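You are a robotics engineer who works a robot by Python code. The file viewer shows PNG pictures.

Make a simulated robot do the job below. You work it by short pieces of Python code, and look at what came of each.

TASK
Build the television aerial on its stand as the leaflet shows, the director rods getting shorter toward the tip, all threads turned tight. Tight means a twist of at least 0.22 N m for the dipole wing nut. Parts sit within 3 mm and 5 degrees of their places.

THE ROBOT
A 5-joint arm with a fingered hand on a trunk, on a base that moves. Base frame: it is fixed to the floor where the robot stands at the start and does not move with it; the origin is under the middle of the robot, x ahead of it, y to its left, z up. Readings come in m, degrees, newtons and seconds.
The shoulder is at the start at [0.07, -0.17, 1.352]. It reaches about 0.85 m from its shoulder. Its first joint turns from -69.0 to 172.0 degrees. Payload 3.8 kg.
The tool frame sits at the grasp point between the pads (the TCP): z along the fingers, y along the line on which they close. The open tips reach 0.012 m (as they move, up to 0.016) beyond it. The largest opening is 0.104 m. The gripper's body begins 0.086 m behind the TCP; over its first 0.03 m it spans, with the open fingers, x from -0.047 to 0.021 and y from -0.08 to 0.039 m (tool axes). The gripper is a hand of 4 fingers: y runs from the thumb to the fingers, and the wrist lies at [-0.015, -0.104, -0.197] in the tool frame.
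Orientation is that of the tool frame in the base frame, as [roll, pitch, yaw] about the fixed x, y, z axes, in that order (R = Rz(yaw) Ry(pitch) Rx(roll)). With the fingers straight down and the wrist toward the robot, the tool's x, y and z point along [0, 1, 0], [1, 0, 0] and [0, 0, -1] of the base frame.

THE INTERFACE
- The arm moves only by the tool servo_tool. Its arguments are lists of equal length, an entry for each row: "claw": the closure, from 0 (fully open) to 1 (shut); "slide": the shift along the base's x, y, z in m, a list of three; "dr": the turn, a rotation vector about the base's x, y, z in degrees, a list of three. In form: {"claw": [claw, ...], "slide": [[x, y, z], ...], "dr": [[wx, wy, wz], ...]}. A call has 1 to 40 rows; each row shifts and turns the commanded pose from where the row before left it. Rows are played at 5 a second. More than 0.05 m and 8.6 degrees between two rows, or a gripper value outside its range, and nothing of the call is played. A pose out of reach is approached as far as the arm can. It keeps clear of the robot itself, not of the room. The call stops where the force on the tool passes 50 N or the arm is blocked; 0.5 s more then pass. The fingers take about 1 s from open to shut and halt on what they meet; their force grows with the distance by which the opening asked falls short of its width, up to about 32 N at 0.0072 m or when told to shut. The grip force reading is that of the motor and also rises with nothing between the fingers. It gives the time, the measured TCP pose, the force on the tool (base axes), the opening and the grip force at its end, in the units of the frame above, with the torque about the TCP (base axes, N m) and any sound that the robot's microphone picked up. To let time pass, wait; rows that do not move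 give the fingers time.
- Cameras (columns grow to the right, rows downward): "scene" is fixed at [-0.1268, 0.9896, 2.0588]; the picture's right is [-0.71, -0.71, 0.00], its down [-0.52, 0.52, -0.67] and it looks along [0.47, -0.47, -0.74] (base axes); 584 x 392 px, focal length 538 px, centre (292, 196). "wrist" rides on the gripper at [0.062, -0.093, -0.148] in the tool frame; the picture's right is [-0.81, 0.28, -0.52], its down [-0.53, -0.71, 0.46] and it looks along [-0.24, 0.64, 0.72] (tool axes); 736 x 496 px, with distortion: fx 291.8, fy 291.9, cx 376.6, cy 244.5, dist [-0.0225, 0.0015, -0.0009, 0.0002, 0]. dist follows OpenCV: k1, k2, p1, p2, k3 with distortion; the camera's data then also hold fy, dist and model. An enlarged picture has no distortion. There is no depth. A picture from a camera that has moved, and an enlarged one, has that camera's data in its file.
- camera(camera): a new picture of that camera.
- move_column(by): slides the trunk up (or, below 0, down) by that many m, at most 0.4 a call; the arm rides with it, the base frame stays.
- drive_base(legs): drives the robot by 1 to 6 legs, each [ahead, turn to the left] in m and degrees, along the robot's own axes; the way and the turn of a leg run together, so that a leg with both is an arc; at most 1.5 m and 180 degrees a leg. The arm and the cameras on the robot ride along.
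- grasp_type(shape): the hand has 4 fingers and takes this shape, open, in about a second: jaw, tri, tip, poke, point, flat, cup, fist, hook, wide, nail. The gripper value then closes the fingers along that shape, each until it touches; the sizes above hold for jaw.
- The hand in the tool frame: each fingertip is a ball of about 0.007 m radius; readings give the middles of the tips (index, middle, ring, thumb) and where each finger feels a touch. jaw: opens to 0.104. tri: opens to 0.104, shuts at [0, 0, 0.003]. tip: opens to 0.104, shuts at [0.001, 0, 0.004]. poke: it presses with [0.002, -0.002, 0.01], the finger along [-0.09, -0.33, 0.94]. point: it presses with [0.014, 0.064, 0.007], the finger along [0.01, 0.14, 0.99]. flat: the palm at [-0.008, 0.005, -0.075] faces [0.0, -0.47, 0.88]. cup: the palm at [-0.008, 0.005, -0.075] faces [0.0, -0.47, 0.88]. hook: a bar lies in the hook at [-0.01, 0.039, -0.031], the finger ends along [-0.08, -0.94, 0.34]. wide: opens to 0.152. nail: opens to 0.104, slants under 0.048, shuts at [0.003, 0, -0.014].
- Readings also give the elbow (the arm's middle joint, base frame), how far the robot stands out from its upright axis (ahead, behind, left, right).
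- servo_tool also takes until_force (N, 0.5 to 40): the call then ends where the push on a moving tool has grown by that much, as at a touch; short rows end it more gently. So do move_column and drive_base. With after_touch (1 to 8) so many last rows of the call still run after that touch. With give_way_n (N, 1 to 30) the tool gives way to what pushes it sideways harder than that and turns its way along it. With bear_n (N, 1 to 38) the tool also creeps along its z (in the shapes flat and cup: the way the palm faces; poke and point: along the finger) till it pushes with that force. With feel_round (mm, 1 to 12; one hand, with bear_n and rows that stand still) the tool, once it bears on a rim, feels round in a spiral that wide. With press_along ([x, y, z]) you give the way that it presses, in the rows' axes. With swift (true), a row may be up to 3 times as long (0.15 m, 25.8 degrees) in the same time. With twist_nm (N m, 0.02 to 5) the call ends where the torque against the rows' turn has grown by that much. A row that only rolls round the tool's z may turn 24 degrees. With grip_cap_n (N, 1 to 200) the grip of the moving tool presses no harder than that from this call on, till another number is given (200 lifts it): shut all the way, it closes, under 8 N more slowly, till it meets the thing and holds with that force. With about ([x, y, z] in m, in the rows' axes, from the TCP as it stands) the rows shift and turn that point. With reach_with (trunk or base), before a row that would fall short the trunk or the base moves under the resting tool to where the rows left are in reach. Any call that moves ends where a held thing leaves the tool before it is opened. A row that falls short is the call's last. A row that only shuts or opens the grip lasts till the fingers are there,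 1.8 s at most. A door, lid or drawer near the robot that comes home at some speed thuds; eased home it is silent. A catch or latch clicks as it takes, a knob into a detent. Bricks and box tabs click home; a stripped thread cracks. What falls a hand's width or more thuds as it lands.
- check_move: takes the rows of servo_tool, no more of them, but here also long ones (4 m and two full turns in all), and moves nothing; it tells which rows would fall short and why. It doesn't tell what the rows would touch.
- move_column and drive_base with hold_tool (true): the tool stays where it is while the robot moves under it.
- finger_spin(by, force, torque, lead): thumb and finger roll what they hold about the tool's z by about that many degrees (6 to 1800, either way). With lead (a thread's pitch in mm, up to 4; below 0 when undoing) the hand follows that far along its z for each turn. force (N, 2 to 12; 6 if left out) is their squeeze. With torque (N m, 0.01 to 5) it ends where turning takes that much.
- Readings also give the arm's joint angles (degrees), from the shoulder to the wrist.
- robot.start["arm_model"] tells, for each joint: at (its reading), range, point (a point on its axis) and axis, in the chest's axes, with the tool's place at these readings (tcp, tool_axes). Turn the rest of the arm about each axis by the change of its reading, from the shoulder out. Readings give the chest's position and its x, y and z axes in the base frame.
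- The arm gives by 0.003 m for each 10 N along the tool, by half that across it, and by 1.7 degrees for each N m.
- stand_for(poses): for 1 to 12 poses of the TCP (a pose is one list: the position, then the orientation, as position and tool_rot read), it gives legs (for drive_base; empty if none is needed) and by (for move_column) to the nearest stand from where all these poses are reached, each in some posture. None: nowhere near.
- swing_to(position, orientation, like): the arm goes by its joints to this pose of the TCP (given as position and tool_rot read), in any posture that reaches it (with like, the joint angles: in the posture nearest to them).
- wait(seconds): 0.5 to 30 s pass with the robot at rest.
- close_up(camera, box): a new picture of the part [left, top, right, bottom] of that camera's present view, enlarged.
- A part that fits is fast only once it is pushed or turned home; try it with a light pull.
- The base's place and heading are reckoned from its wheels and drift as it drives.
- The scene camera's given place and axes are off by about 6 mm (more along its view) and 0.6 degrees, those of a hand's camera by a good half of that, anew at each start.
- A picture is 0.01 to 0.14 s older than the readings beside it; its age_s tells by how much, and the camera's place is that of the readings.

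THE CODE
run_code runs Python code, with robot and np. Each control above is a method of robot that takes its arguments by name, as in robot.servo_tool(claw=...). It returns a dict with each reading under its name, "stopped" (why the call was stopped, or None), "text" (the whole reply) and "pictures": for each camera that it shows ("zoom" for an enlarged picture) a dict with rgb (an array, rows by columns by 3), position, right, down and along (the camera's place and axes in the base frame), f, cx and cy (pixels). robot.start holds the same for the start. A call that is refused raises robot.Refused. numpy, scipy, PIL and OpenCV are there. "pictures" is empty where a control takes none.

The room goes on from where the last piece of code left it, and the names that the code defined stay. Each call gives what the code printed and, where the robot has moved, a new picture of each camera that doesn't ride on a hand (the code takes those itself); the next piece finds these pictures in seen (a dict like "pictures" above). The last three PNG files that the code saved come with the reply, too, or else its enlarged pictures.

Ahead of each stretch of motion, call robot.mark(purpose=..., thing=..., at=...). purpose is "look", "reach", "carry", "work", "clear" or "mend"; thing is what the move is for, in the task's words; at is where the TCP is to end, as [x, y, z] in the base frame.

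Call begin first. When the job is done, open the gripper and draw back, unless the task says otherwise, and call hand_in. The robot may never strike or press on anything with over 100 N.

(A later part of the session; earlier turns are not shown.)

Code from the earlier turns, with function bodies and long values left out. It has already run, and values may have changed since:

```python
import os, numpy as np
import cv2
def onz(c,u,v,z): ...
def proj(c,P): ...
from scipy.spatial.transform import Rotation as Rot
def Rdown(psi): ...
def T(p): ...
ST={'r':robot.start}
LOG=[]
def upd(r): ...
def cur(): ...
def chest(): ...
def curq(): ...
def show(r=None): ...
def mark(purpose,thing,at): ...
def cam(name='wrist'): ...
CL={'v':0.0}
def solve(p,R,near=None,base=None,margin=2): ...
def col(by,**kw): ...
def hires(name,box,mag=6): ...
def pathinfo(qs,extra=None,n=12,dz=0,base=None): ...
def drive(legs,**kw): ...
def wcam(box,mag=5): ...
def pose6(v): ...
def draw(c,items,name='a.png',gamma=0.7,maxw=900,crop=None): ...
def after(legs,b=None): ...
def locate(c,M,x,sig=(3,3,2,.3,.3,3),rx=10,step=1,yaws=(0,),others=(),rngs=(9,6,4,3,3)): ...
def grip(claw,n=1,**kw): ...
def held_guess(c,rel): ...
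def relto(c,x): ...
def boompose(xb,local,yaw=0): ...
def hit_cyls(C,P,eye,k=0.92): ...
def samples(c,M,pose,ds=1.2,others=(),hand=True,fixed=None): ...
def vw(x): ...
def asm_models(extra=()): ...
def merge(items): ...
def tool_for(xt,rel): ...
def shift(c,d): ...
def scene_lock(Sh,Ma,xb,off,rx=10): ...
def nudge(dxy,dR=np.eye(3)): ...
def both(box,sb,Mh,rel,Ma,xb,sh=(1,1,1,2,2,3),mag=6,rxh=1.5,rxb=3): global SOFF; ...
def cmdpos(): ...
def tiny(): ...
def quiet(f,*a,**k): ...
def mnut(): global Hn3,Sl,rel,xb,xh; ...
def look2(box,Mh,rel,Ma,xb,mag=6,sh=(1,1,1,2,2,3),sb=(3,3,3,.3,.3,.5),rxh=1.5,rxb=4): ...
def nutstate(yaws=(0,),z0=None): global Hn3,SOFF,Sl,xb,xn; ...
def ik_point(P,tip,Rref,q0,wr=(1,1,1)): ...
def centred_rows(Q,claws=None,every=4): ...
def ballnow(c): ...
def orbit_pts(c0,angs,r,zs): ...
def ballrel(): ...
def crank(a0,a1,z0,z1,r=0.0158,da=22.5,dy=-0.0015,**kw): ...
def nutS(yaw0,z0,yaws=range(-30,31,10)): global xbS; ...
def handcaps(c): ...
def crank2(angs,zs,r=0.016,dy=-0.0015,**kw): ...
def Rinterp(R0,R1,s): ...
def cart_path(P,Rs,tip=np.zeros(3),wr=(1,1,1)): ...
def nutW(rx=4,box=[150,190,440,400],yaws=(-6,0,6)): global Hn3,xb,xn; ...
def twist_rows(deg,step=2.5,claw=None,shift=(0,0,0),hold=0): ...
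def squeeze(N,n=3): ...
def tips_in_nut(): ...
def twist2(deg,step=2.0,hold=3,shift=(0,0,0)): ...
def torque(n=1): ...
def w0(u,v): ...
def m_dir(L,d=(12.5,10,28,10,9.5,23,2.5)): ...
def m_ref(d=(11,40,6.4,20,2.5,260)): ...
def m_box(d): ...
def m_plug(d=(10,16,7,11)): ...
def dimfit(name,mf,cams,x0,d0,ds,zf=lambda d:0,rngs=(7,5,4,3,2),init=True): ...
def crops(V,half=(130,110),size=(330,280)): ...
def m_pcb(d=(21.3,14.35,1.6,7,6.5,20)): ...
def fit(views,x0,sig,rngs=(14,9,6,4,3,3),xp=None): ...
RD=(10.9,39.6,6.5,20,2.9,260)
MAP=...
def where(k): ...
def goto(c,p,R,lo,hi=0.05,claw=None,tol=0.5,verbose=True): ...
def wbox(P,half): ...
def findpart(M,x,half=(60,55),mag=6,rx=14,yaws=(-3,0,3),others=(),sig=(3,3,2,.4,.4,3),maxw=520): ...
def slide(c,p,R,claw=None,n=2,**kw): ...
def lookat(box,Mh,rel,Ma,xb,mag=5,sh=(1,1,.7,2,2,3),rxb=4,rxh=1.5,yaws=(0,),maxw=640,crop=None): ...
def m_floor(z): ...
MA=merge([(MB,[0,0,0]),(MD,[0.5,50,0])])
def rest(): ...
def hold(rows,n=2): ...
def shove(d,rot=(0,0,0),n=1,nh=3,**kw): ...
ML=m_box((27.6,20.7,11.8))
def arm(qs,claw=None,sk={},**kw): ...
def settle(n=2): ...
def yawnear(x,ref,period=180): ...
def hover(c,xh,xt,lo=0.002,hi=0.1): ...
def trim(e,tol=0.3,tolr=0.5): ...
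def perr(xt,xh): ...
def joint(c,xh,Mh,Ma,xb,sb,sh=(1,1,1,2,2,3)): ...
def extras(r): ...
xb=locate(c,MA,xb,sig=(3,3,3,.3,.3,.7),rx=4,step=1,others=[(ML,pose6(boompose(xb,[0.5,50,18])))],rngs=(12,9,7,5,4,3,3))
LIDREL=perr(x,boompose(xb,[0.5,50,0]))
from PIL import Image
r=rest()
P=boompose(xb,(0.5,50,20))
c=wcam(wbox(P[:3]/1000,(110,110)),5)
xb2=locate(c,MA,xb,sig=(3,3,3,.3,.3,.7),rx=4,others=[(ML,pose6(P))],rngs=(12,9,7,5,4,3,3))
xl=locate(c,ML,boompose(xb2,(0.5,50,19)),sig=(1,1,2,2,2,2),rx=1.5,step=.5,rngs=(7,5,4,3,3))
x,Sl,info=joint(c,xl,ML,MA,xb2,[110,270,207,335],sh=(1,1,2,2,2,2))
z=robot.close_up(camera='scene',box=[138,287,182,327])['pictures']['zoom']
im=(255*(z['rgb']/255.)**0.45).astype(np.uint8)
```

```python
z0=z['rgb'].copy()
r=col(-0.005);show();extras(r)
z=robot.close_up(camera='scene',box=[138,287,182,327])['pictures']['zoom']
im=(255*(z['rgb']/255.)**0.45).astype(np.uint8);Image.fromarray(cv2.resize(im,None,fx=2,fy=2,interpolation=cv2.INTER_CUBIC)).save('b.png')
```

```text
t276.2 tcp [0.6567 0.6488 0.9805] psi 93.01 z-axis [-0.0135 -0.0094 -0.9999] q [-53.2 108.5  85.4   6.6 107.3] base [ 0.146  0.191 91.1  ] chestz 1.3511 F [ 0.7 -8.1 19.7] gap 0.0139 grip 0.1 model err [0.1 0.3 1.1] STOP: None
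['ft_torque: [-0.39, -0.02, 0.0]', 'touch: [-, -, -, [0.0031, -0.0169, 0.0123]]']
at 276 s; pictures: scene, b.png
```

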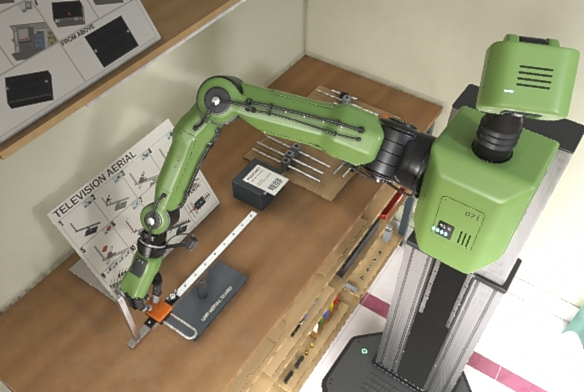

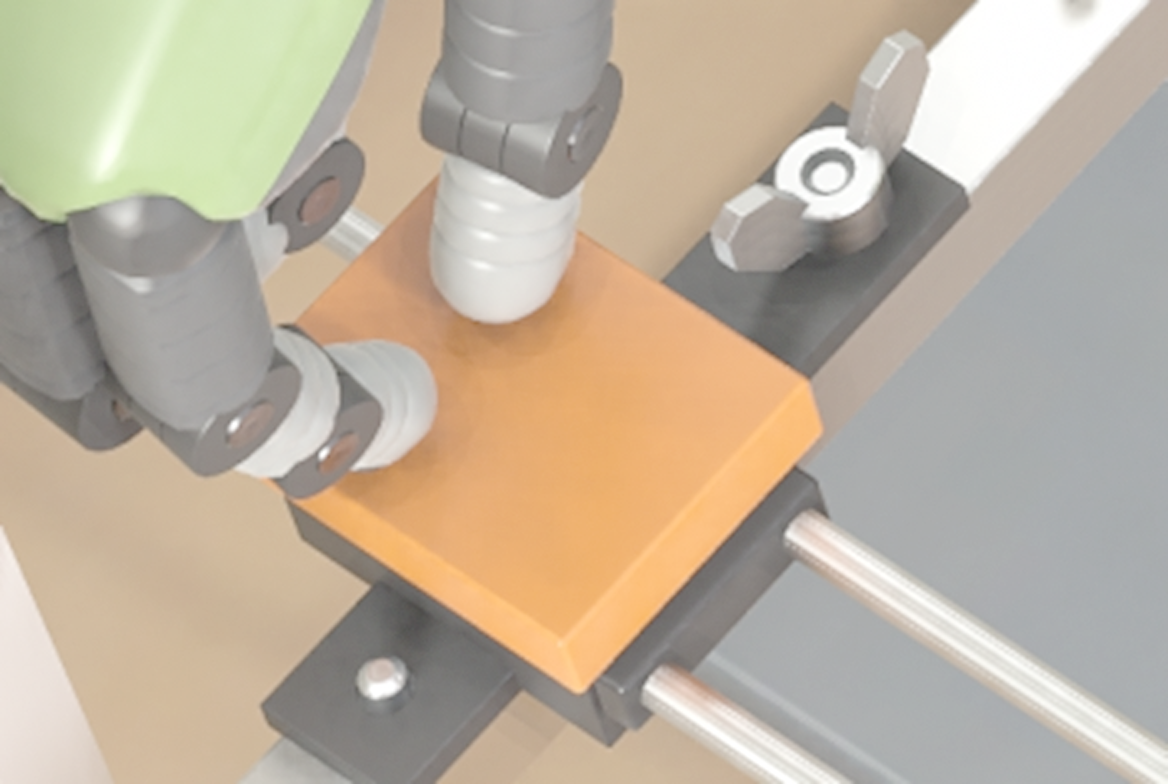

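```python
MR=m_ref(RD);print(RD,MAP)
xb=xb2.copy();xb[2]=937.4;xb[1]=596.5;xb[3:5]=0
x=where('R1');print(x)
pp=x[:3]/1000+pose6(x)[1]@np.array([0.038,0,0.0233]);Rp=Rdown(90+x[5])
for d in(0.26,0.30,0.34):
    b=after([(-d,0)]);print(d,b.round(3),[(round(z,3),q.round(0)) for z,q,E in solve(pp,Rp,near=curq(),base=b)[:2]])
xt=boompose(xb,(0,122,178));pt=xt[:3]/1000+pose6(xt)[1]@np.array([0.038,0,0.0233])
for d in(-0.02,0.0,0.02,0.05):
    b=after([(d,0)]);print('place',d,b.round(3),[(round(z,3),q.round(0)) for z,q,E in solve(pt,Rdown(90+xb[5]),near=curq(),base=b)[:2]])
b=after([(-0.30,0)]);q=solve(pp,Rp,near=curq(),base=b)[0][1]
pathinfo([curq(),q],base=b,dz=1.48-chest()[0][2],n=8)
```

```text
(10.9, 39.6, 6.5, 20, 2.9, 260) {'pcb': (613, -339, 0.8), 'lid': (593.3, -12.6, 102), 'R3': (763.4, -72.7, 0.3), 'cap': (798.2, -279.8, 10.2), 'plugB': (600.7, -393, 116.3), 'R1': (np.float64(754.4), np.float64(0.8), np.float64(0.3)), 'R2': (np.float64(763.2), np.float64(-33.0), np.float64(0.4)), 'R4': (np.float64(760.5), np.float64(-382.7), np.float64(0.7)), 'D170': (np.float64(607.1), np.float64(-133.9), np.float64(90.0)), 'D130': (np.float64(577.9), np.float64(-121.0), np.float64(90.7)), 'D150': (np.float64(819.9), np.float64(-243.2), np.float64(1.2)), 'D120': (np.float64(656.0), np.float64(-245.6), np.float64(1.0)), 'D140': (np.float64(674.2), np.float64(-286.9), np.float64(0.6)), 'D160': (np.float64(758.0), np.float64(-318.6), np.float64(4.6)), 'D110': (np.float64(737.7), np.float64(-352.4), np.float64(3.6)), 'D100': (np.float64(785.7), np.float64(-410.6), np.float64(4.9)), 'plugA': (np.float64(864.9), np.float64(-309.6), np.float64(110.0))}
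[759.2603   5.3533 829.5      0.       0.       1.8466]
0.26 [ 0.148 -0.076 90.872] [(np.float64(1.373), array([-53.,  61.,  42.,  48.,  60.]))]
0.3 [ 0.148 -0.116 90.872] [(np.float64(1.369), array([-53.,  64.,  48.,  43.,  64.]))]
0.34 [ 0.149 -0.156 90.872] [(np.float64(1.359), array([-53.,  68.,  52.,  39.,  67.]))]
place -0.02 [ 0.144  0.164 90.872] [(np.float64(1.406), array([-53., 123.,  69.,  22., 122.]))]
place 0.0 [ 0.144  0.184 90.872] [(np.float64(1.432), array([-53., 119.,  72.,  18., 118.])), (np.float64(1.004), array([ 128.,   39.,    9., -100.,  -40.]))]
place 0.02 [ 0.143  0.204 90.872] [(np.float64(1.454), array([-53., 116.,  75.,  15., 115.])), (np.float64(0.984), array([ 128.,   39.,   15., -106.,  -40.]))]
place 0.05 [ 0.143  0.234 90.872] [(np.float64(1.484), array([-53., 111.,  79.,  12., 110.]))]
q[-53. 108.  85.   7. 107.] tcp [0.661 0.348 1.108] tilt 1 psi 93 handmin 1.096
q[-53. 102.  80.  12. 101.] tcp [0.699 0.317 1.092] tilt 1 psi 93 handmin 1.080
q[-53.  96.  75.  17.  95.] tcp [0.732 0.278 1.073] tilt 1 psi 93 handmin 1.062
q[-53.  90.  69.  22.  89.] tcp [0.761 0.234 1.053] tilt 1 psi 93 handmin 1.042
q[-53.  83.  64.  27.  82.] tcp [0.782 0.183 1.031] tilt 0 psi 92 handmin 1.020
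q[-53.  77.  58.  33.  76.] tcp [0.796 0.128 1.009] tilt 0 psi 92 handmin 0.998
q[-53.  71.  53.  38.  70.] tcp [0.801 0.068 0.986] tilt 0 psi 92 handmin 0.975
q[-53.  64.  48.  43.  64.] tcp [0.797 0.007 0.964] tilt nan psi 92 handmin 0.953
at 276 s; pictures: none, as the robot has not moved
```

```python
mark('clear','lid',[0.657,0.648,1.10])
col(1.47-chest()[0][2])
mark('reach','first reflector',pp)
drive([(-0.30,0)])
upd(robot.grasp_type(shape='tri'));CL['v']=0
z,q,E=solve(pp,Rp,near=curq())[0]
arm([q],claw=0.86);show()
col(0.905-cur()[0][2]);show()
w=cam();Image.fromarray(w['rgb']).save('b.png')
oth=[(MR,pose6(where(k))) for k in('R2','R3')]
c,x=findpart(MR,where('R1'),half=(90,80),mag=5,others=oth,maxw=800)
```

```text
t288.6 tcp [0.7961 0.0063 0.9495] psi 92.10 z-axis [ 0.0015  0.007  -1.    ] q [-52.9  62.6  45.8  44.8  61.8] base [ 0.15  -0.105 91.1  ] chestz 1.4695 F [-0.1  0.3  0. ] gap 0.0178 grip 7.9 model err [ 0.6 -0.6 -0.9] STOP: None
t289.7 tcp [0.7964 0.0068 0.9049] psi 91.90 z-axis [ 0.0017  0.0018 -1.    ] q [-53.2  62.8  46.3  44.1  62.1] base [ 0.15  -0.105 91.1  ] chestz 1.4253 F [ 0.6 -0.1  0.5] gap 0.0119 grip 0.0 model err [ 1.1 -1.5 -0.7] STOP: None
fit [756.24  12.32 828.58   0.24  -0.02   2.04] sd [0.07 0.26 0.51 0.21 0.15 0.11] n 289 inl 0.96 med 0.26px
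at 290 s; pictures: scene, b.png, a.png
```

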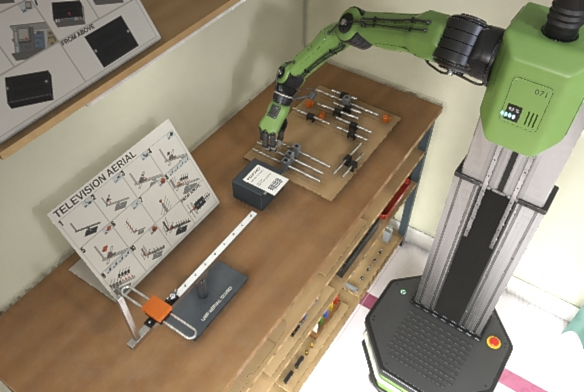

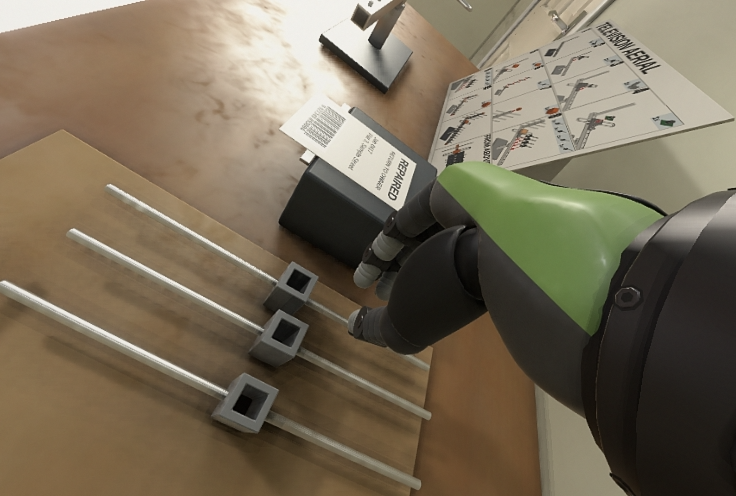

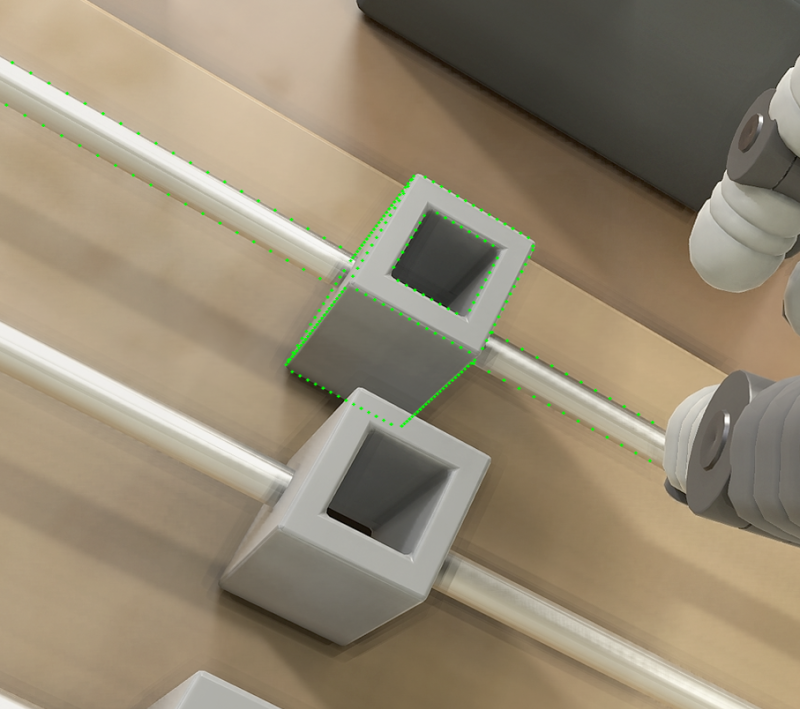

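```python
cB=wcam([265,90,450,285],4);Image.fromarray((255*(cB['rgb']/255.)**0.6).astype(np.uint8)).save('a.png')
print(LOG[-1]['fingertips'])
```

```text
[[0.0078, 0.0139, 0.0045], [-0.0096, 0.0143, 0.004], [-0.0247, -0.007, -0.055], [-0.0003, -0.0151, 0.0029]]
at 290 s; pictures: a.png
```

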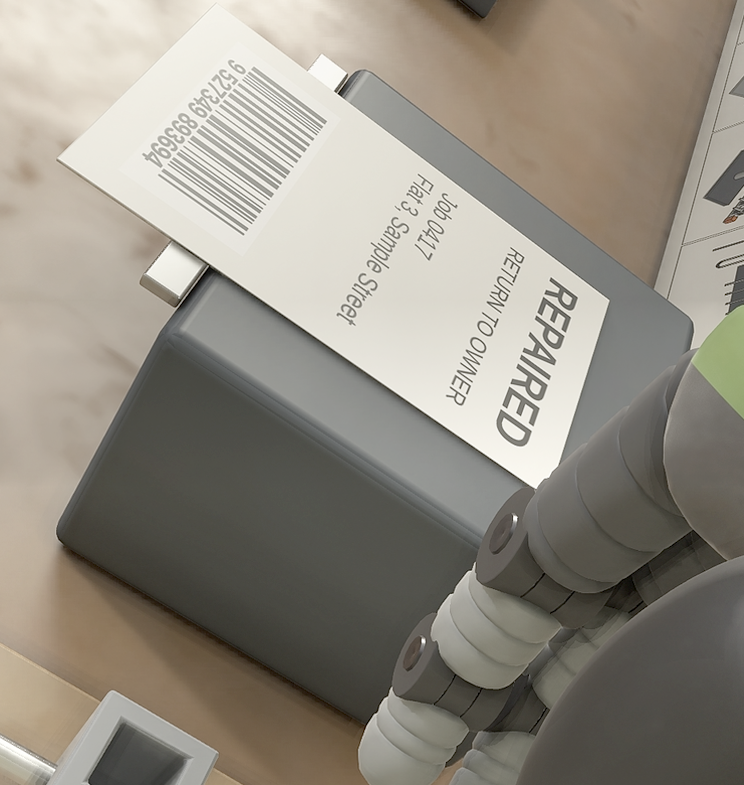

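```python
for u,v in[(60,543),(360,725)]: print(onz(cB,u,v,0.826).round(4))
for zz in(0.88,0.89,0.90): print(zz,onz(cB,165,335,zz).round(4),onz(cB,475,545,zz).round(4))
tiny()
```

```text
[0.7194 0.0716 0.826 ]
[0.7991 0.0751 0.826 ]
0.88 [0.7155 0.089  0.88  ] [0.7911 0.092  0.88  ]
0.89 [0.7169 0.0788 0.89  ] [0.7881 0.0816 0.89  ]
0.9 [0.7184 0.0686 0.9   ] [0.7851 0.0712 0.9   ]
at 290 s; pictures: z.png
```

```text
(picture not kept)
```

```python
ROFF=np.array([0.040,0,0.0236])
def refgrasp(x):
    x=x.copy();x[2]=829.5;x[3:5]=0;P_,R_=pose6(x);return P_+R_@ROFF,Rdown(90+x[5])
x=locate(c,MR,np.r_[x[:2],829.5,0,0,x[5]],sig=(3,3,.3,.2,.2,3),rx=0,others=oth)
pp,Rp=refgrasp(x)
h=goto(c,pp,Rp,lo=0.03,hi=0.06);col(-h);settle();show()
c,x=findpart(MR,x,half=(110,90),mag=5,rx=3,others=oth,sig=(3,3,1,.3,.3,3),maxw=800)
print('rel',relto(c,x)[0].round(4),Rot.from_matrix(relto(c,x)[1]).as_euler('xyz',degrees=True).round(1),LOG[-1]['fingertips'])
```

```text
fit [756.21  11.86 829.3    0.1   -0.06   2.01] sd [0.07 0.19 0.27 0.18 0.12 0.11] n 287 inl 0.97 med 0.36px
goto d [ -2.    5.  -51.5] rot [-0.06  0.14  0.19] dz 0.2 pre 0.0 resid 0.00 q [-53.  63.  47.  43.  62.] every row is in reach
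t292.1 tcp [0.7948 0.01   0.8536] psi 91.80 z-axis [ 0.0034  0.0019 -1.    ] q [-53.1  63.   47.2  43.2  62.3] base [ 0.15  -0.105 91.1  ] chestz 1.3751 F [-0.1  0.1 -0.1] gap 0.0119 grip 0.0 model err [-0.1  1.  -0.6] STOP: None
fit [756.49  12.33 828.05   0.28   0.03   2.18] sd [0.06 0.22 0.32 0.17 0.13 0.11] n 284 inl 0.95 med 0.40px
rel [0.0407 0.0007 0.0241] [-179.8   -0.2  179.6] [[0.0078, 0.0139, 0.0045], [-0.0096, 0.0143, 0.004], [-0.0247, -0.007, -0.055], [-0.0003, -0.0151, 0.0029]]
at 292 s; pictures: scene, a.png
```

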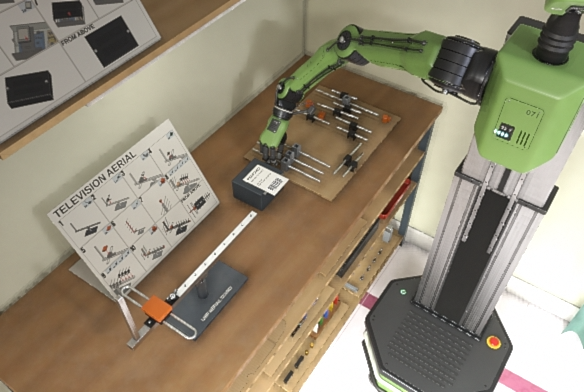

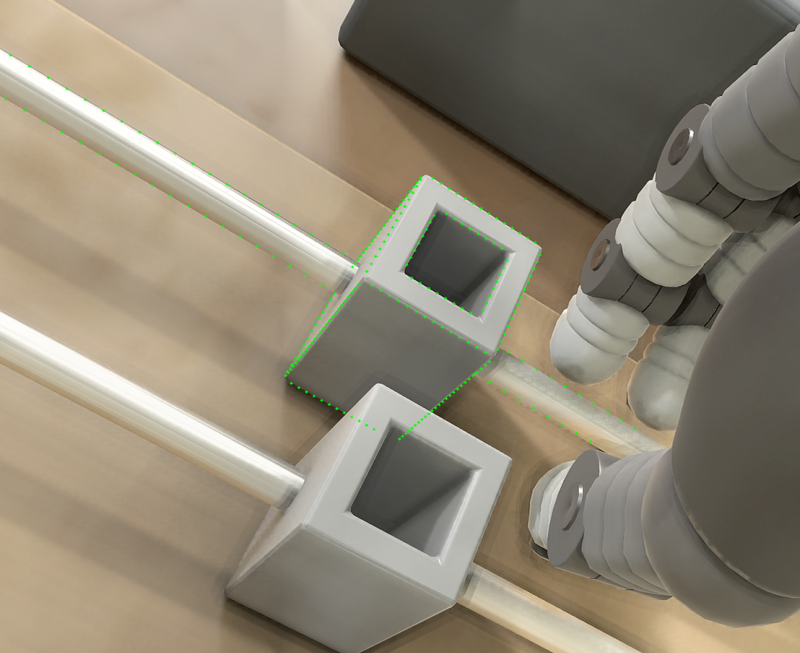

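```python
r=grip(1.0,grip_cap_n=12);show();extras(r);print(LOG[-1]['fingertips'])
rel=relto(c,x)
c=wcam(wbox(x[:3]/1000+[0,0,0.012],(110,90)),5)
xh=locate(c,MR,held_guess(c,rel),sig=(2,2,1,8,2,3),rx=2,step=.5,others=oth);draw(c,[(MR,pose6(xh),oth)],maxw=800)
```

```text
t293.0 tcp [0.7948 0.0102 0.8535] psi 91.80 z-axis [ 0.0034  0.0019 -1.    ] q [-53.1  63.   47.2  43.2  62.3] base [ 0.15  -0.105 91.1  ] chestz 1.3750 F [-0.9  0.1  0.2] gap 0.0 grip 11.6 model err [-0.1  0.8 -0.7] STOP: None
['mean force: [0.1, 0.26, 0.1]', 'ft_torque: [-0.01, 0.05, 0.01]', 'touch: [[0.0092, 0.0035, 0.0035], [-0.0085, 0.0031, 0.0042], -, [-0.0006, -0.0031, 0.0045]]', "joints allow a turn about the tool's z of: [0.0, 0.0]"]
[[0.0083, 0.0077, 0.0038], [-0.009, 0.0089, 0.0036], [-0.0252, -0.0068, -0.0554], [-0.0009, -0.0087, 0.0038]]
fit [756.49  11.16 827.94   0.37   1.12   1.91] sd [0.07 0.21 0.32 0.2  0.14 0.13] n 273 inl 0.95 med 0.36px
at 293 s; pictures: scene, a.png
```

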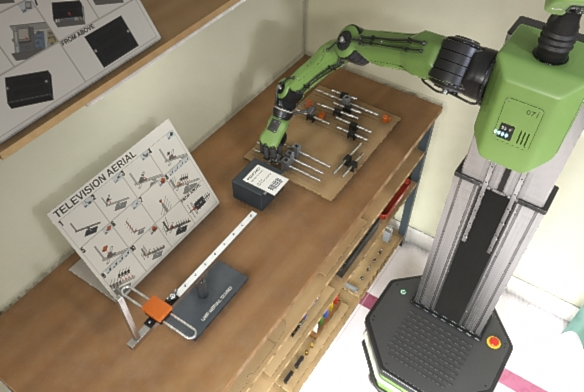

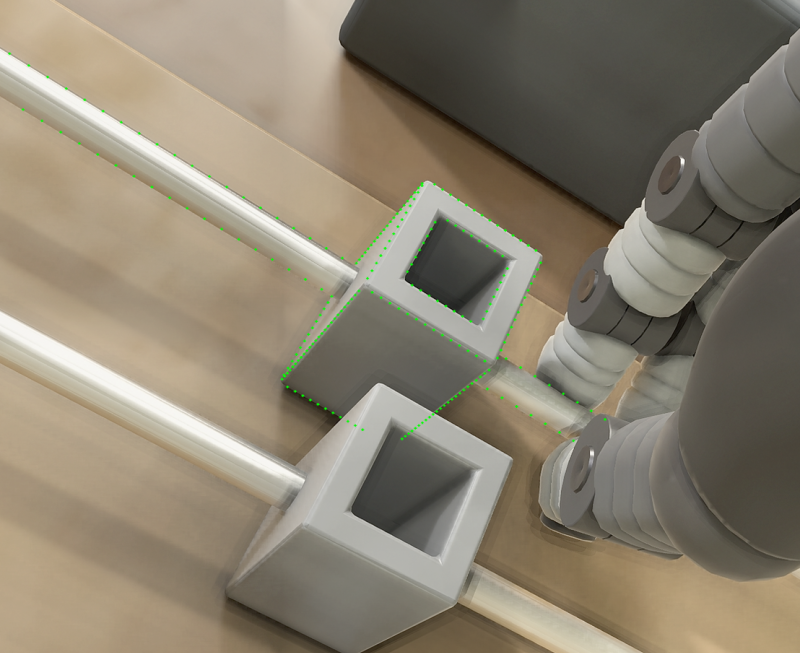

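```python
rel=relto(c,xh)
xt=boompose(xb,(0,122,188));pt,Rt=tool_for(xt,rel)
mark('carry','first reflector',tool_for(boompose(xb,(0,122,0)),rel)[0])
r=col(1.45-chest()[0][2]);show();extras(r)
c=wcam(wbox(held_guess(dict(tool=cur()),rel)[:3]/1000+[0,0,0.02],(110,90)),5)
xh=locate(c,MR,held_guess(c,rel),sig=(2,2,1,8,4,3),rx=2,step=.5);draw(c,[(MR,pose6(xh),())],maxw=600);rel=relto(c,xh)
pt,Rt=tool_for(xt,rel);print(pt,Rt[:,2])
for d in(0.29,0.30,0.31):
    b=after([(d,0)]);print('place',d,b.round(3),[(round(z,3),q.round(0),E.round(2)) for z,q,E in solve(pt,Rt,near=curq(),base=b)[:1]])
```

```text
t294.4 tcp [0.7949 0.0104 0.9275] psi 91.90 z-axis [-0.0018  0.0017 -1.    ] q [-53.3  63.2  47.3  43.4  62.5] base [ 0.15  -0.105 91.1  ] chestz 1.4485 F [-0.8  0.2  0.1] gap 0.0 grip 11.9 model err [-0.1  0.6 -0.2] STOP: None
['ft_torque: [0.01, -0.04, 0.03]', 'touch: [[0.0079, 0.0026, 0.0052], [-0.0084, 0.0042, 0.0031], -, [-0.0001, -0.002, 0.0039]]']
fit [756.14   9.76 903.29   0.6   -2.4    2.82] sd [0.12 0.27 0.44 0.3  0.23 0.23] n 219 inl 0.65 med 1.11px
[0.6856 0.7216 1.1481] [-0.0438 -0.011  -0.999 ]
place 0.29 [ 0.145  0.185 90.995] [(np.float64(1.434), array([-52., 119.,  70.,  22., 121.]), array([ 0.22, -0.47,  0.08]))]
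place 0.3 [ 0.145  0.195 90.995] [(np.float64(1.446), array([-52., 118.,  72.,  21., 119.]), array([ 0.21, -0.47,  0.07]))]
place 0.31 [ 0.145  0.205 90.995] [(np.float64(1.458), array([-53., 116.,  73.,  19., 117.]), array([ 0.21, -0.47,  0.07]))]
at 294 s; pictures: scene, a.png
```

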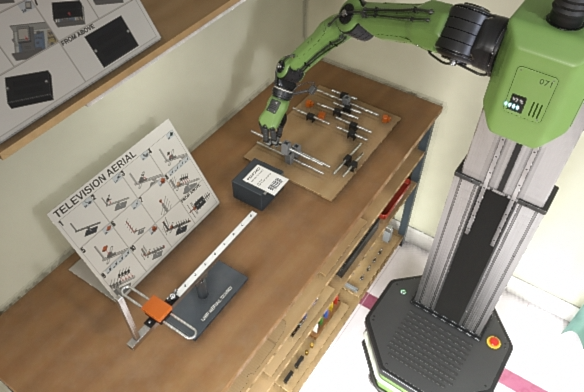

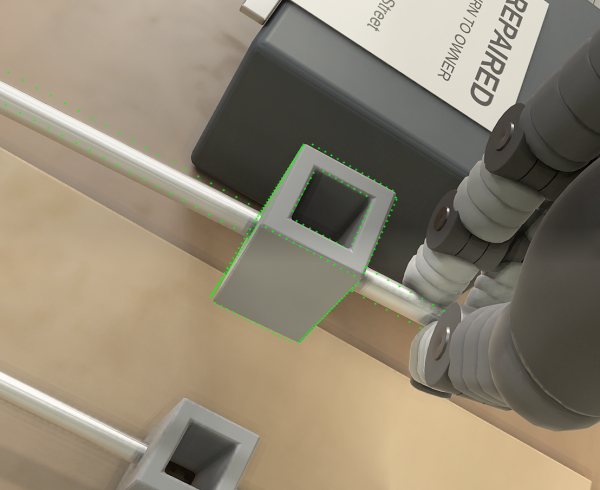

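```python
def rotabout(x,centre_local,w):
    P_,R_=pose6(x);cc=P_+R_@np.array(centre_local)/1000;R2=R_@Rot.from_rotvec(np.radians(w)).as_matrix()
    return np.r_[(cc-R2@np.array(centre_local)/1000)*1000,Rot.from_matrix(R2).as_euler('xyz',degrees=True)]
def heldfit(c,M,x0,centre,ws,sig=(2,2,1.5,8,6,3),others=()):
    best=None
    for w in ws:
        x=rotabout(x0,centre,w);x,sd,info=fit(lambda x:[(c,M,pose6(x),others)],x,sig,rngs=(12,9,6,4,3,3))
        t=info.split();sc=float(t[3])*float(t[1])
        if best is None or sc>best[0]: best=(sc,x,sd,info)
    print('held',best[1].round(2),best[2].round(2),best[3]);return best[1]
c=wcam([60,130,440,400],3)
xh=heldfit(c,MR,xh,(40,0,20),[(0,0,0),(0,-2,0),(0,-4,0),(0,-6,0)]);draw(c,[(MR,pose6(xh),())],maxw=1100)
```

```text
held [756.7   10.96 901.35   0.58  -2.92   4.48] [0.07 0.23 0.4  0.29 0.18 0.12] n 334 inl 0.95 med 0.21px
at 294 s; pictures: a.png
```

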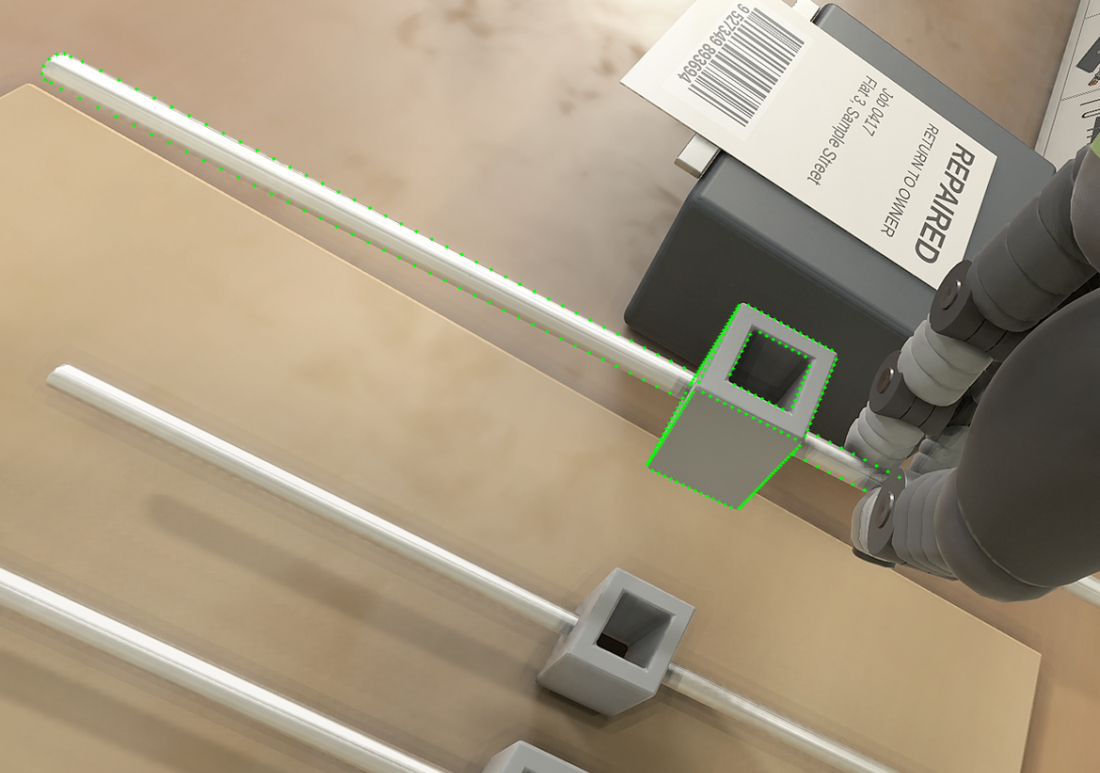

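```python
rel=relto(c,xh)
xt=boompose(xb,(0,122,192));pt,Rt=tool_for(xt,rel)
b=after([(0.295,0)]);z,q,E=solve(pt,Rt,near=curq(),base=b)[0];print(z,q,chest()[0])
RPTS=np.array([rel[0]+rel[1]@np.array(v) for v in[(0.13,0,0.02),(-0.13,0,0.02),(0,0,0)]])
pathinfo([curq(),q],extra=RPTS,n=6)
assert z<chest()[0][2]+0.004
arm([q]);show();extras(ST['r']) if 'r' in ST else None
```

```text
1.4509553587273338 [-52.7398 118.147   71.6869  20.082  121.1642] [ 0.1503 -0.1046  1.4485]
q[-53.  63.  47.  43.  62.] tcp [0.795 0.011 0.927] tilt 0 psi 92 handmin 0.916 part z 0.901 maxX 0.884
q[-53.  74.  52.  39.  74.] tcp [0.814 0.106 0.975] tilt 1 psi 91 handmin 0.964 part z 0.949 maxX 0.903
q[-53.  85.  57.  34.  86.] tcp [0.811 0.198 1.024] tilt 1 psi 91 handmin 1.013 part z 0.999 maxX 0.901
q[-53.  96.  62.  29.  98.] tcp [0.788 0.284 1.072] tilt 2 psi 91 handmin 1.061 part z 1.047 maxX 0.877
q[-53. 107.  67.  25. 109.] tcp [0.747 0.36  1.115] tilt 3 psi 90 handmin 1.103 part z 1.090 maxX 0.836
q[-53. 118.  72.  20. 121.] tcp [0.69  0.424 1.151] tilt 3 psi 90 handmin 1.140 part z 1.127 maxX 0.780
t298.6 tcp [0.6928 0.4249 1.1521] psi 89.74 z-axis [-0.0489 -0.0155 -0.9987] q [-53.  118.5  71.1  20.5 121.1] base [ 0.15  -0.105 91.1  ] chestz 1.4493 F [-0.  -0.7  0.1] gap 0.0 grip 12.4 model err [-0.6  0.2  1.1] STOP: None
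['ft_torque: [0.0, -0.04, 0.0]', 'touch: [[0.0083, 0.0026, 0.0046], [-0.0081, 0.0039, 0.0042], -, [-0.0002, -0.0022, 0.004]]', "joints allow a turn about the tool's z of: [0.0, 0.0]"]
at 299 s; pictures: scene
```

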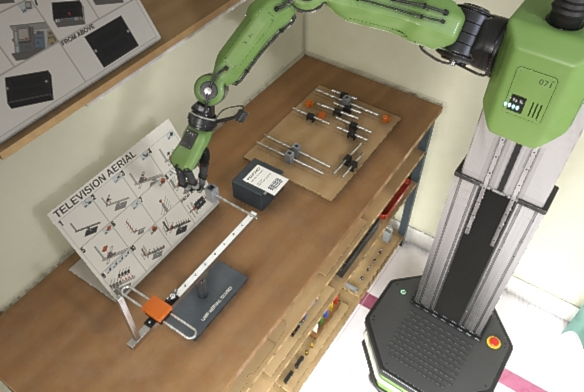

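```python
c=wcam([60,130,440,400],3)
xh=heldfit(c,MR,held_guess(c,rel),(40,0,20),[(0,0,0),(0,-2,0)]);rel=relto(c,xh)
print(xh[2]-xb[2]-172.5)
assert xh[2]-xb[2]>183
drive([(0.297,0)]);settle();show()
MAL=merge([(MA,(0,0,0)),(ML,(0.3,49.8,20.2))])
w=cam();Image.fromarray(w['rgb']).save('b.png')
```

```text
held [ 653.96  426.06 1127.29   -0.89    0.25    1.02] [0.09 0.24 0.43 0.28 0.19 0.13] n 350 inl 0.89 med 0.28px
17.38975349046939
t301.4 tcp [0.6835 0.7103 1.1535] psi 90.03 z-axis [-0.0471 -0.0122 -0.9988] q [-53.  118.3  71.1  20.5 121. ] base [ 0.144  0.181 90.9  ] chestz 1.4499 F [ 0.1 -0.7 -0.2] gap 0.0 grip 12.0 model err [ 1.   0.3 -0.2] STOP: None
at 301 s; pictures: scene, b.png
```

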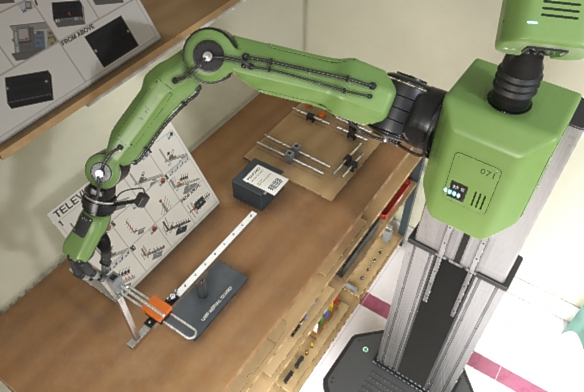

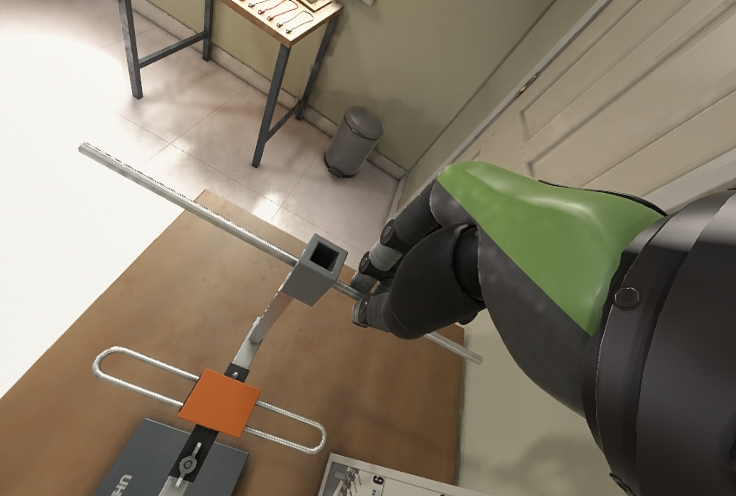

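```python
MAL=merge([(MA,(0,0,0)),(ML,(0.3,49.8,20.2))])
def reflook(xb,Ma,rxb=12,sb=[100,255,207,350],show_=True):
    c=wcam([70,135,400,490],4)
    xh=heldfit(c,MR,held_guess(c,rel),(40,0,20),[(0,0,0),(0,-2,0),(4,0,0),(-4,0,0)],sig=(1.5,1.5,1,8,6,3))
    xb=locate(c,Ma,xb,sig=(3,3,3,.3,.3,.7),rx=rxb,step=1.5 if rxb>6 else 1,others=[(MR,pose6(xh))],rngs=(12,9,7,5,4,3,3))
    x,Sl,info=joint(c,xh,MR,Ma,xb,sb,sh=(1,1,1,3,2,2));print('joint',x.round(2),info)
    if show_:
        u=proj(c,xh[:3]/1000)
        draw(c,[(Ma,pose6(xb),[(MR,pose6(x))]),(MR,pose6(x),())],crop=(u[0]-330,u[1]-300,u[0]+270,u[1]+300),name='a.png')
        draw(Sl,[(Ma,pose6(xb),[(MR,pose6(x))]),(MR,pose6(x),())],name='b.png')
    P_,R_=pose6(xb);e=np.r_[R_.T@(x[:3]-xb[:3])-[0,122,172.5],Rot.from_matrix(R_.T@pose6(x)[1]).as_euler('xyz',degrees=True)]
    print('block rel post top',e.round(2));return c,x,xb
c,xh,xb=reflook(xb,MAL)
```

```text
held [ 645.45  710.16 1127.63   -0.83    0.46    1.43] [0.06 0.17 0.3  0.21 0.13 0.09] n 348 inl 0.93 med 0.32px
fit [644.95 597.18 940.3    0.04   0.23   2.4 ] sd [0.05 0.07 0.45 0.16 0.04 0.03] n 1044 inl 0.88 med 0.41px
joint [ 645.35  709.84 1128.26   -0.69    0.57    1.56] n 524 inl 0.90 med 0.46px
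block rel post top [ 4.36 -9.32 15.4  -0.73  0.33 -0.84]
at 301 s; pictures: a.png, b.png
```

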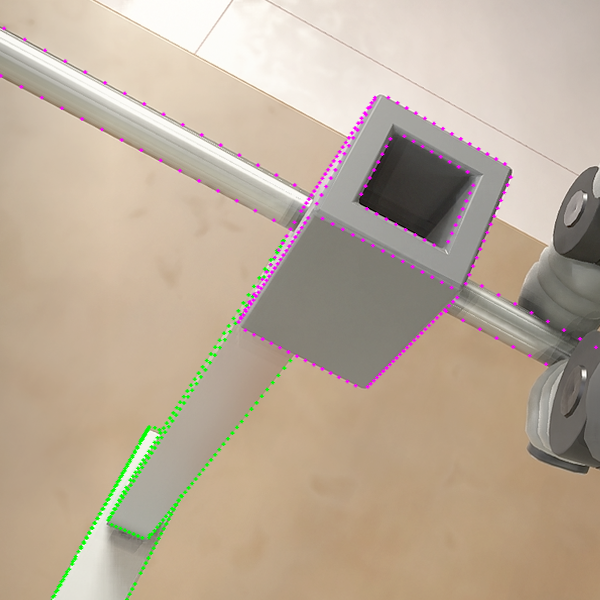

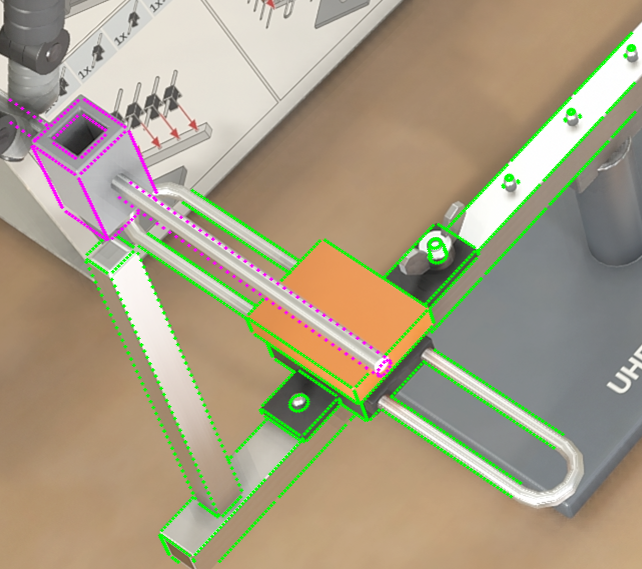

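```python
def reflook(xb,Ma,rxb=12,sb=[100,255,207,350],show_=True,ws=((0,0,0),(0,-2,0),(4,0,0),(-4,0,0))):
    c=wcam([70,135,400,490],4)
    xh=heldfit(c,MR,held_guess(c,rel),(40,0,20),ws,sig=(1.5,1.5,1,8,6,3))
    x0=xb.copy();x0[2]=937.6;x0[3:5]=0
    xb=locate(c,Ma,x0,sig=(3,3,.3,.3,.3,.7),rx=rxb,step=1.5 if rxb>6 else 1,others=[(MR,pose6(xh))],rngs=(12,9,7,5,4,3,3))
    x,Sl,info=joint(c,xh,MR,Ma,xb,sb,sh=(1.5,1.5,1.5,3,2,2));print('joint',x.round(2),info)
    if show_:
        u=proj(c,xh[:3]/1000)
        draw(c,[(Ma,pose6(xb),[(MR,pose6(x))]),(MR,pose6(x),())],crop=(u[0]-330,u[1]-300,u[0]+270,u[1]+300),name='a.png')
        draw(Sl,[(Ma,pose6(xb),[(MR,pose6(x))]),(MR,pose6(x),())],name='b.png')
    P_,R_=pose6(xb);e=np.r_[R_.T@(x[:3]-xb[:3])-[0,122,172.5],Rot.from_matrix(R_.T@pose6(x)[1]).as_euler('xyz',degrees=True)]
    print('block rel post top',e.round(2));return c,x,xb
def postpose(xb,z):
    x=boompose(xb,(0,122,z));x[3:5]=xb[3:5]*0.5;return x
c,xh,xb=reflook(xb,MAL,rxb=3,show_=False);rel=relto(c,xh)
hover(c,xh,postpose(xb,176.5));show()
c,xh,xb=reflook(xb,MAL,rxb=3,ws=[(0,0,0)]);rel=relto(c,xh)
```

```text
held [ 645.45  710.19 1127.59   -0.83    0.46    1.44] [0.06 0.17 0.3  0.21 0.13 0.09] n 348 inl 0.93 med 0.32px
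fit [645.   597.02 937.66  -0.08   0.25   2.45] sd [0.05 0.06 0.25 0.15 0.04 0.03] n 1051 inl 0.88 med 0.44px
joint [ 645.4   709.75 1128.35   -0.74    0.45    1.47] n 666 inl 0.90 med 0.44px
block rel post top [ 4.4  -9.66 18.37 -0.66  0.21 -0.99]
goto d [ -5.    9.8 -14.1] rot [ 0.66 -0.25  0.98] dz 12.0 pre 0.0 resid 0.00 q [-52. 119.  71.  21. 121.] every row is in reach
t303.6 tcp [0.6793 0.7211 1.1381] psi 90.81 z-axis [-0.0348 -0.0057 -0.9994] q [-52.4 119.7  71.   20.7 121.3] base [ 0.144  0.181 90.9  ] chestz 1.4254 F [-0.7  0.3 -0.2] gap 0.0 grip 12.1 model err [ 0.1 -0.7  0.9] STOP: None
held [ 639.16  720.43 1112.69   -0.34   -0.12    2.36] [0.05 0.16 0.28 0.21 0.12 0.09] n 349 inl 0.95 med 0.29px
fit [643.34 596.79 937.58  -0.06   0.21   2.46] sd [0.05 0.08 0.27 0.16 0.05 0.03] n 962 inl 0.90 med 0.39px
joint [ 639.13  719.66 1113.55   -0.63   -0.15    2.32] n 659 inl 0.87 med 0.36px
block rel post top [ 0.43  0.76  3.59 -0.57 -0.35 -0.14]
at 304 s; pictures: scene, a.png, b.png
```

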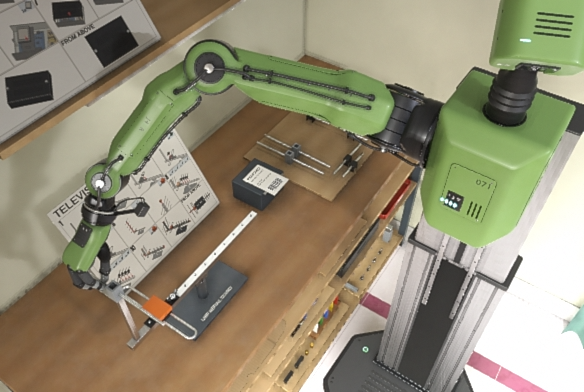

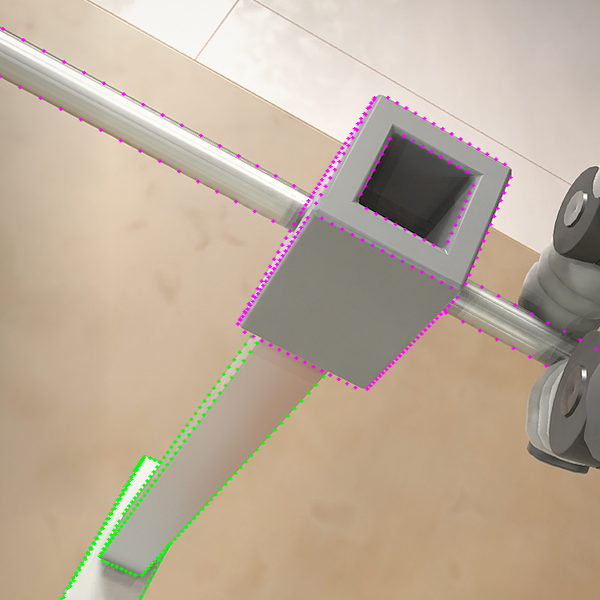

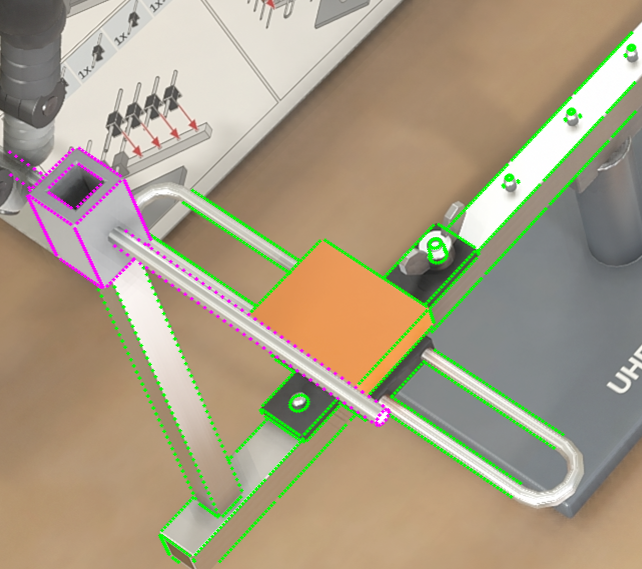

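```python
mark('work','first reflector',tool_for(boompose(xb,(0,122,0)),rel)[0])
r=col(-0.016,until_force=2.5);show();extras(r)
c,xh,xb=reflook(xb,MAL,rxb=3,ws=[(0,0,0),(0,3,0),(0,6,0)])
```

```text
t305.1 tcp [0.6789 0.7214 1.1226] psi 90.80 z-axis [-0.0384 -0.0023 -0.9993] q [-52.3 119.6  71.   20.8 121.2] base [ 0.144  0.181 90.9  ] chestz 1.4079 F [ 0.2  0.1 -0.7] gap 0.0 grip 11.9 model err [ 0.9  0.2 -0.6] STOP: None
['ft_torque: [0.05, 0.0, 0.01]', 'touch: [[0.0081, 0.0032, 0.0049], [-0.0091, 0.0034, 0.004], -, [-0.0001, -0.0025, 0.0048]]']
held [ 640.53  722.22 1095.92   -0.18   -0.15    2.51] [0.05 0.16 0.28 0.22 0.12 0.09] n 349 inl 0.95 med 0.33px
fit [645.17 599.64 937.71  -0.17   0.16   2.45] sd [0.05 0.08 0.27 0.16 0.05 0.02] n 935 inl 0.89 med 0.45px
joint [ 640.51  722.29 1095.8    -0.2    -0.08    2.57] n 534 inl 0.88 med 0.37px
block rel post top [  0.16   0.28 -14.06  -0.03  -0.24   0.12]
at 305 s; pictures: scene, a.png, b.png
```

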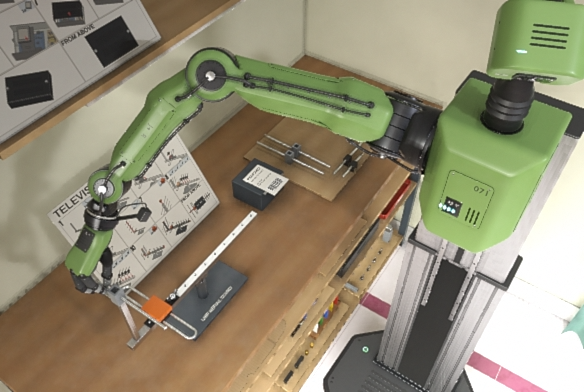

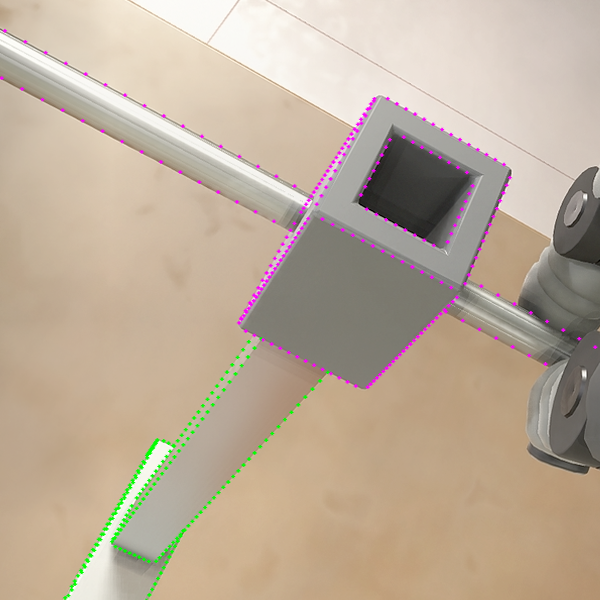

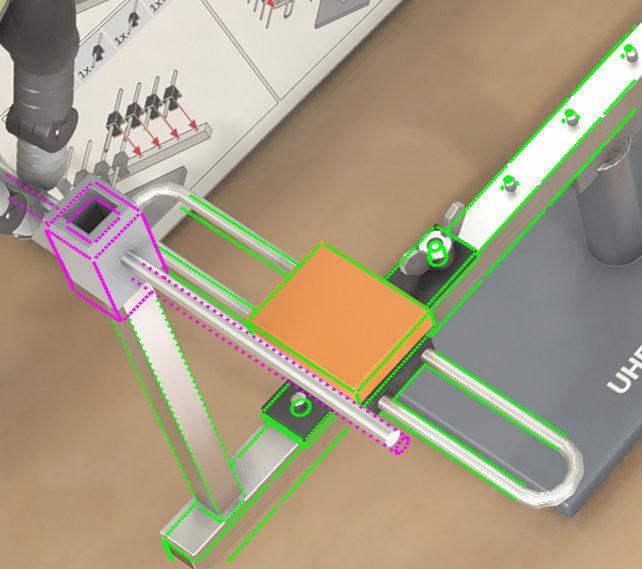

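```python
z0=cur()[0][2]
r=col(-0.155,until_force=4);show();extras(r);print('went',z0-cur()[0][2])
def reflook2(xb,Ma,zg,sb=[100,255,207,350]):
    c=wcam([70,135,400,490],4)
    x0=xb.copy();x0[2]=937.6;x0[3:5]=0
    xb=locate(c,Ma,x0,sig=(3,3,.3,.3,.3,.7),rx=4,step=1,others=[(MR,pose6(postpose(xb,zg)))],rngs=(12,9,7,5,4,3,3))
    best=None
    for dz in(-3,0,3,6):
        x,sd,info=fit(lambda x:[(c,MR,pose6(x),[(Ma,pose6(xb))])],postpose(xb,zg+dz),(.4,.3,4,.7,.7,2),rngs=(9,6,4,3,3));t=info.split();sc=float(t[1])*float(t[3])
        if best is None or sc>best[0]: best=(sc,x,info)
    x=best[1];u=proj(c,x[:3]/1000)
    draw(c,[(Ma,pose6(xb),[(MR,pose6(x))]),(MR,pose6(x),())],crop=(u[0]-380,u[1]-380,u[0]+370,u[1]+300),name='a.png')
    P_,R_=pose6(xb);e=np.r_[R_.T@(x[:3]-xb[:3])-[0,122,0],Rot.from_matrix(R_.T@pose6(x)[1]).as_euler('xyz',degrees=True)]
    print('block rel post foot',e.round(2),best[2])
    Sx=hires('scene',[100,275,197,350],6);Image.fromarray((255*(Sx['rgb']/255.)**0.7).astype(np.uint8)).save('b.png')
    return c,x,xb
c,xh,xb=reflook2(xb,MAL,158.4-(z0-cur()[0][2])*1000)
```

```text
t315.6 tcp [0.6797 0.7203 0.9673] psi 90.80 z-axis [-0.0384 -0.0023 -0.9993] q [-52.3 119.7  70.8  21.  121.3] base [ 0.144  0.181 90.9  ] chestz 1.2524 F [-0.3 -0.4 -1. ] gap 0.0 grip 12.0 model err [-0.8  1.8  0.2] STOP: None
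['ft_torque: [0.02, 0.03, 0.0]', 'touch: [[0.0087, 0.0028, 0.0049], [-0.0086, 0.0046, 0.0041], -, [0.0009, -0.0024, 0.0033]]']
went 0.1553
fit [644.39 599.07 938.09   0.25   0.23   2.5 ] sd [0.05 0.09 0.2  0.17 0.04 0.03] n 483 inl 0.86 med 0.60px
block rel post foot [ 0.01  0.12  4.19  0.06 -0.19  1.03] n 305 inl 0.94 med 0.34px
at 316 s; pictures: scene, a.png, b.png
```

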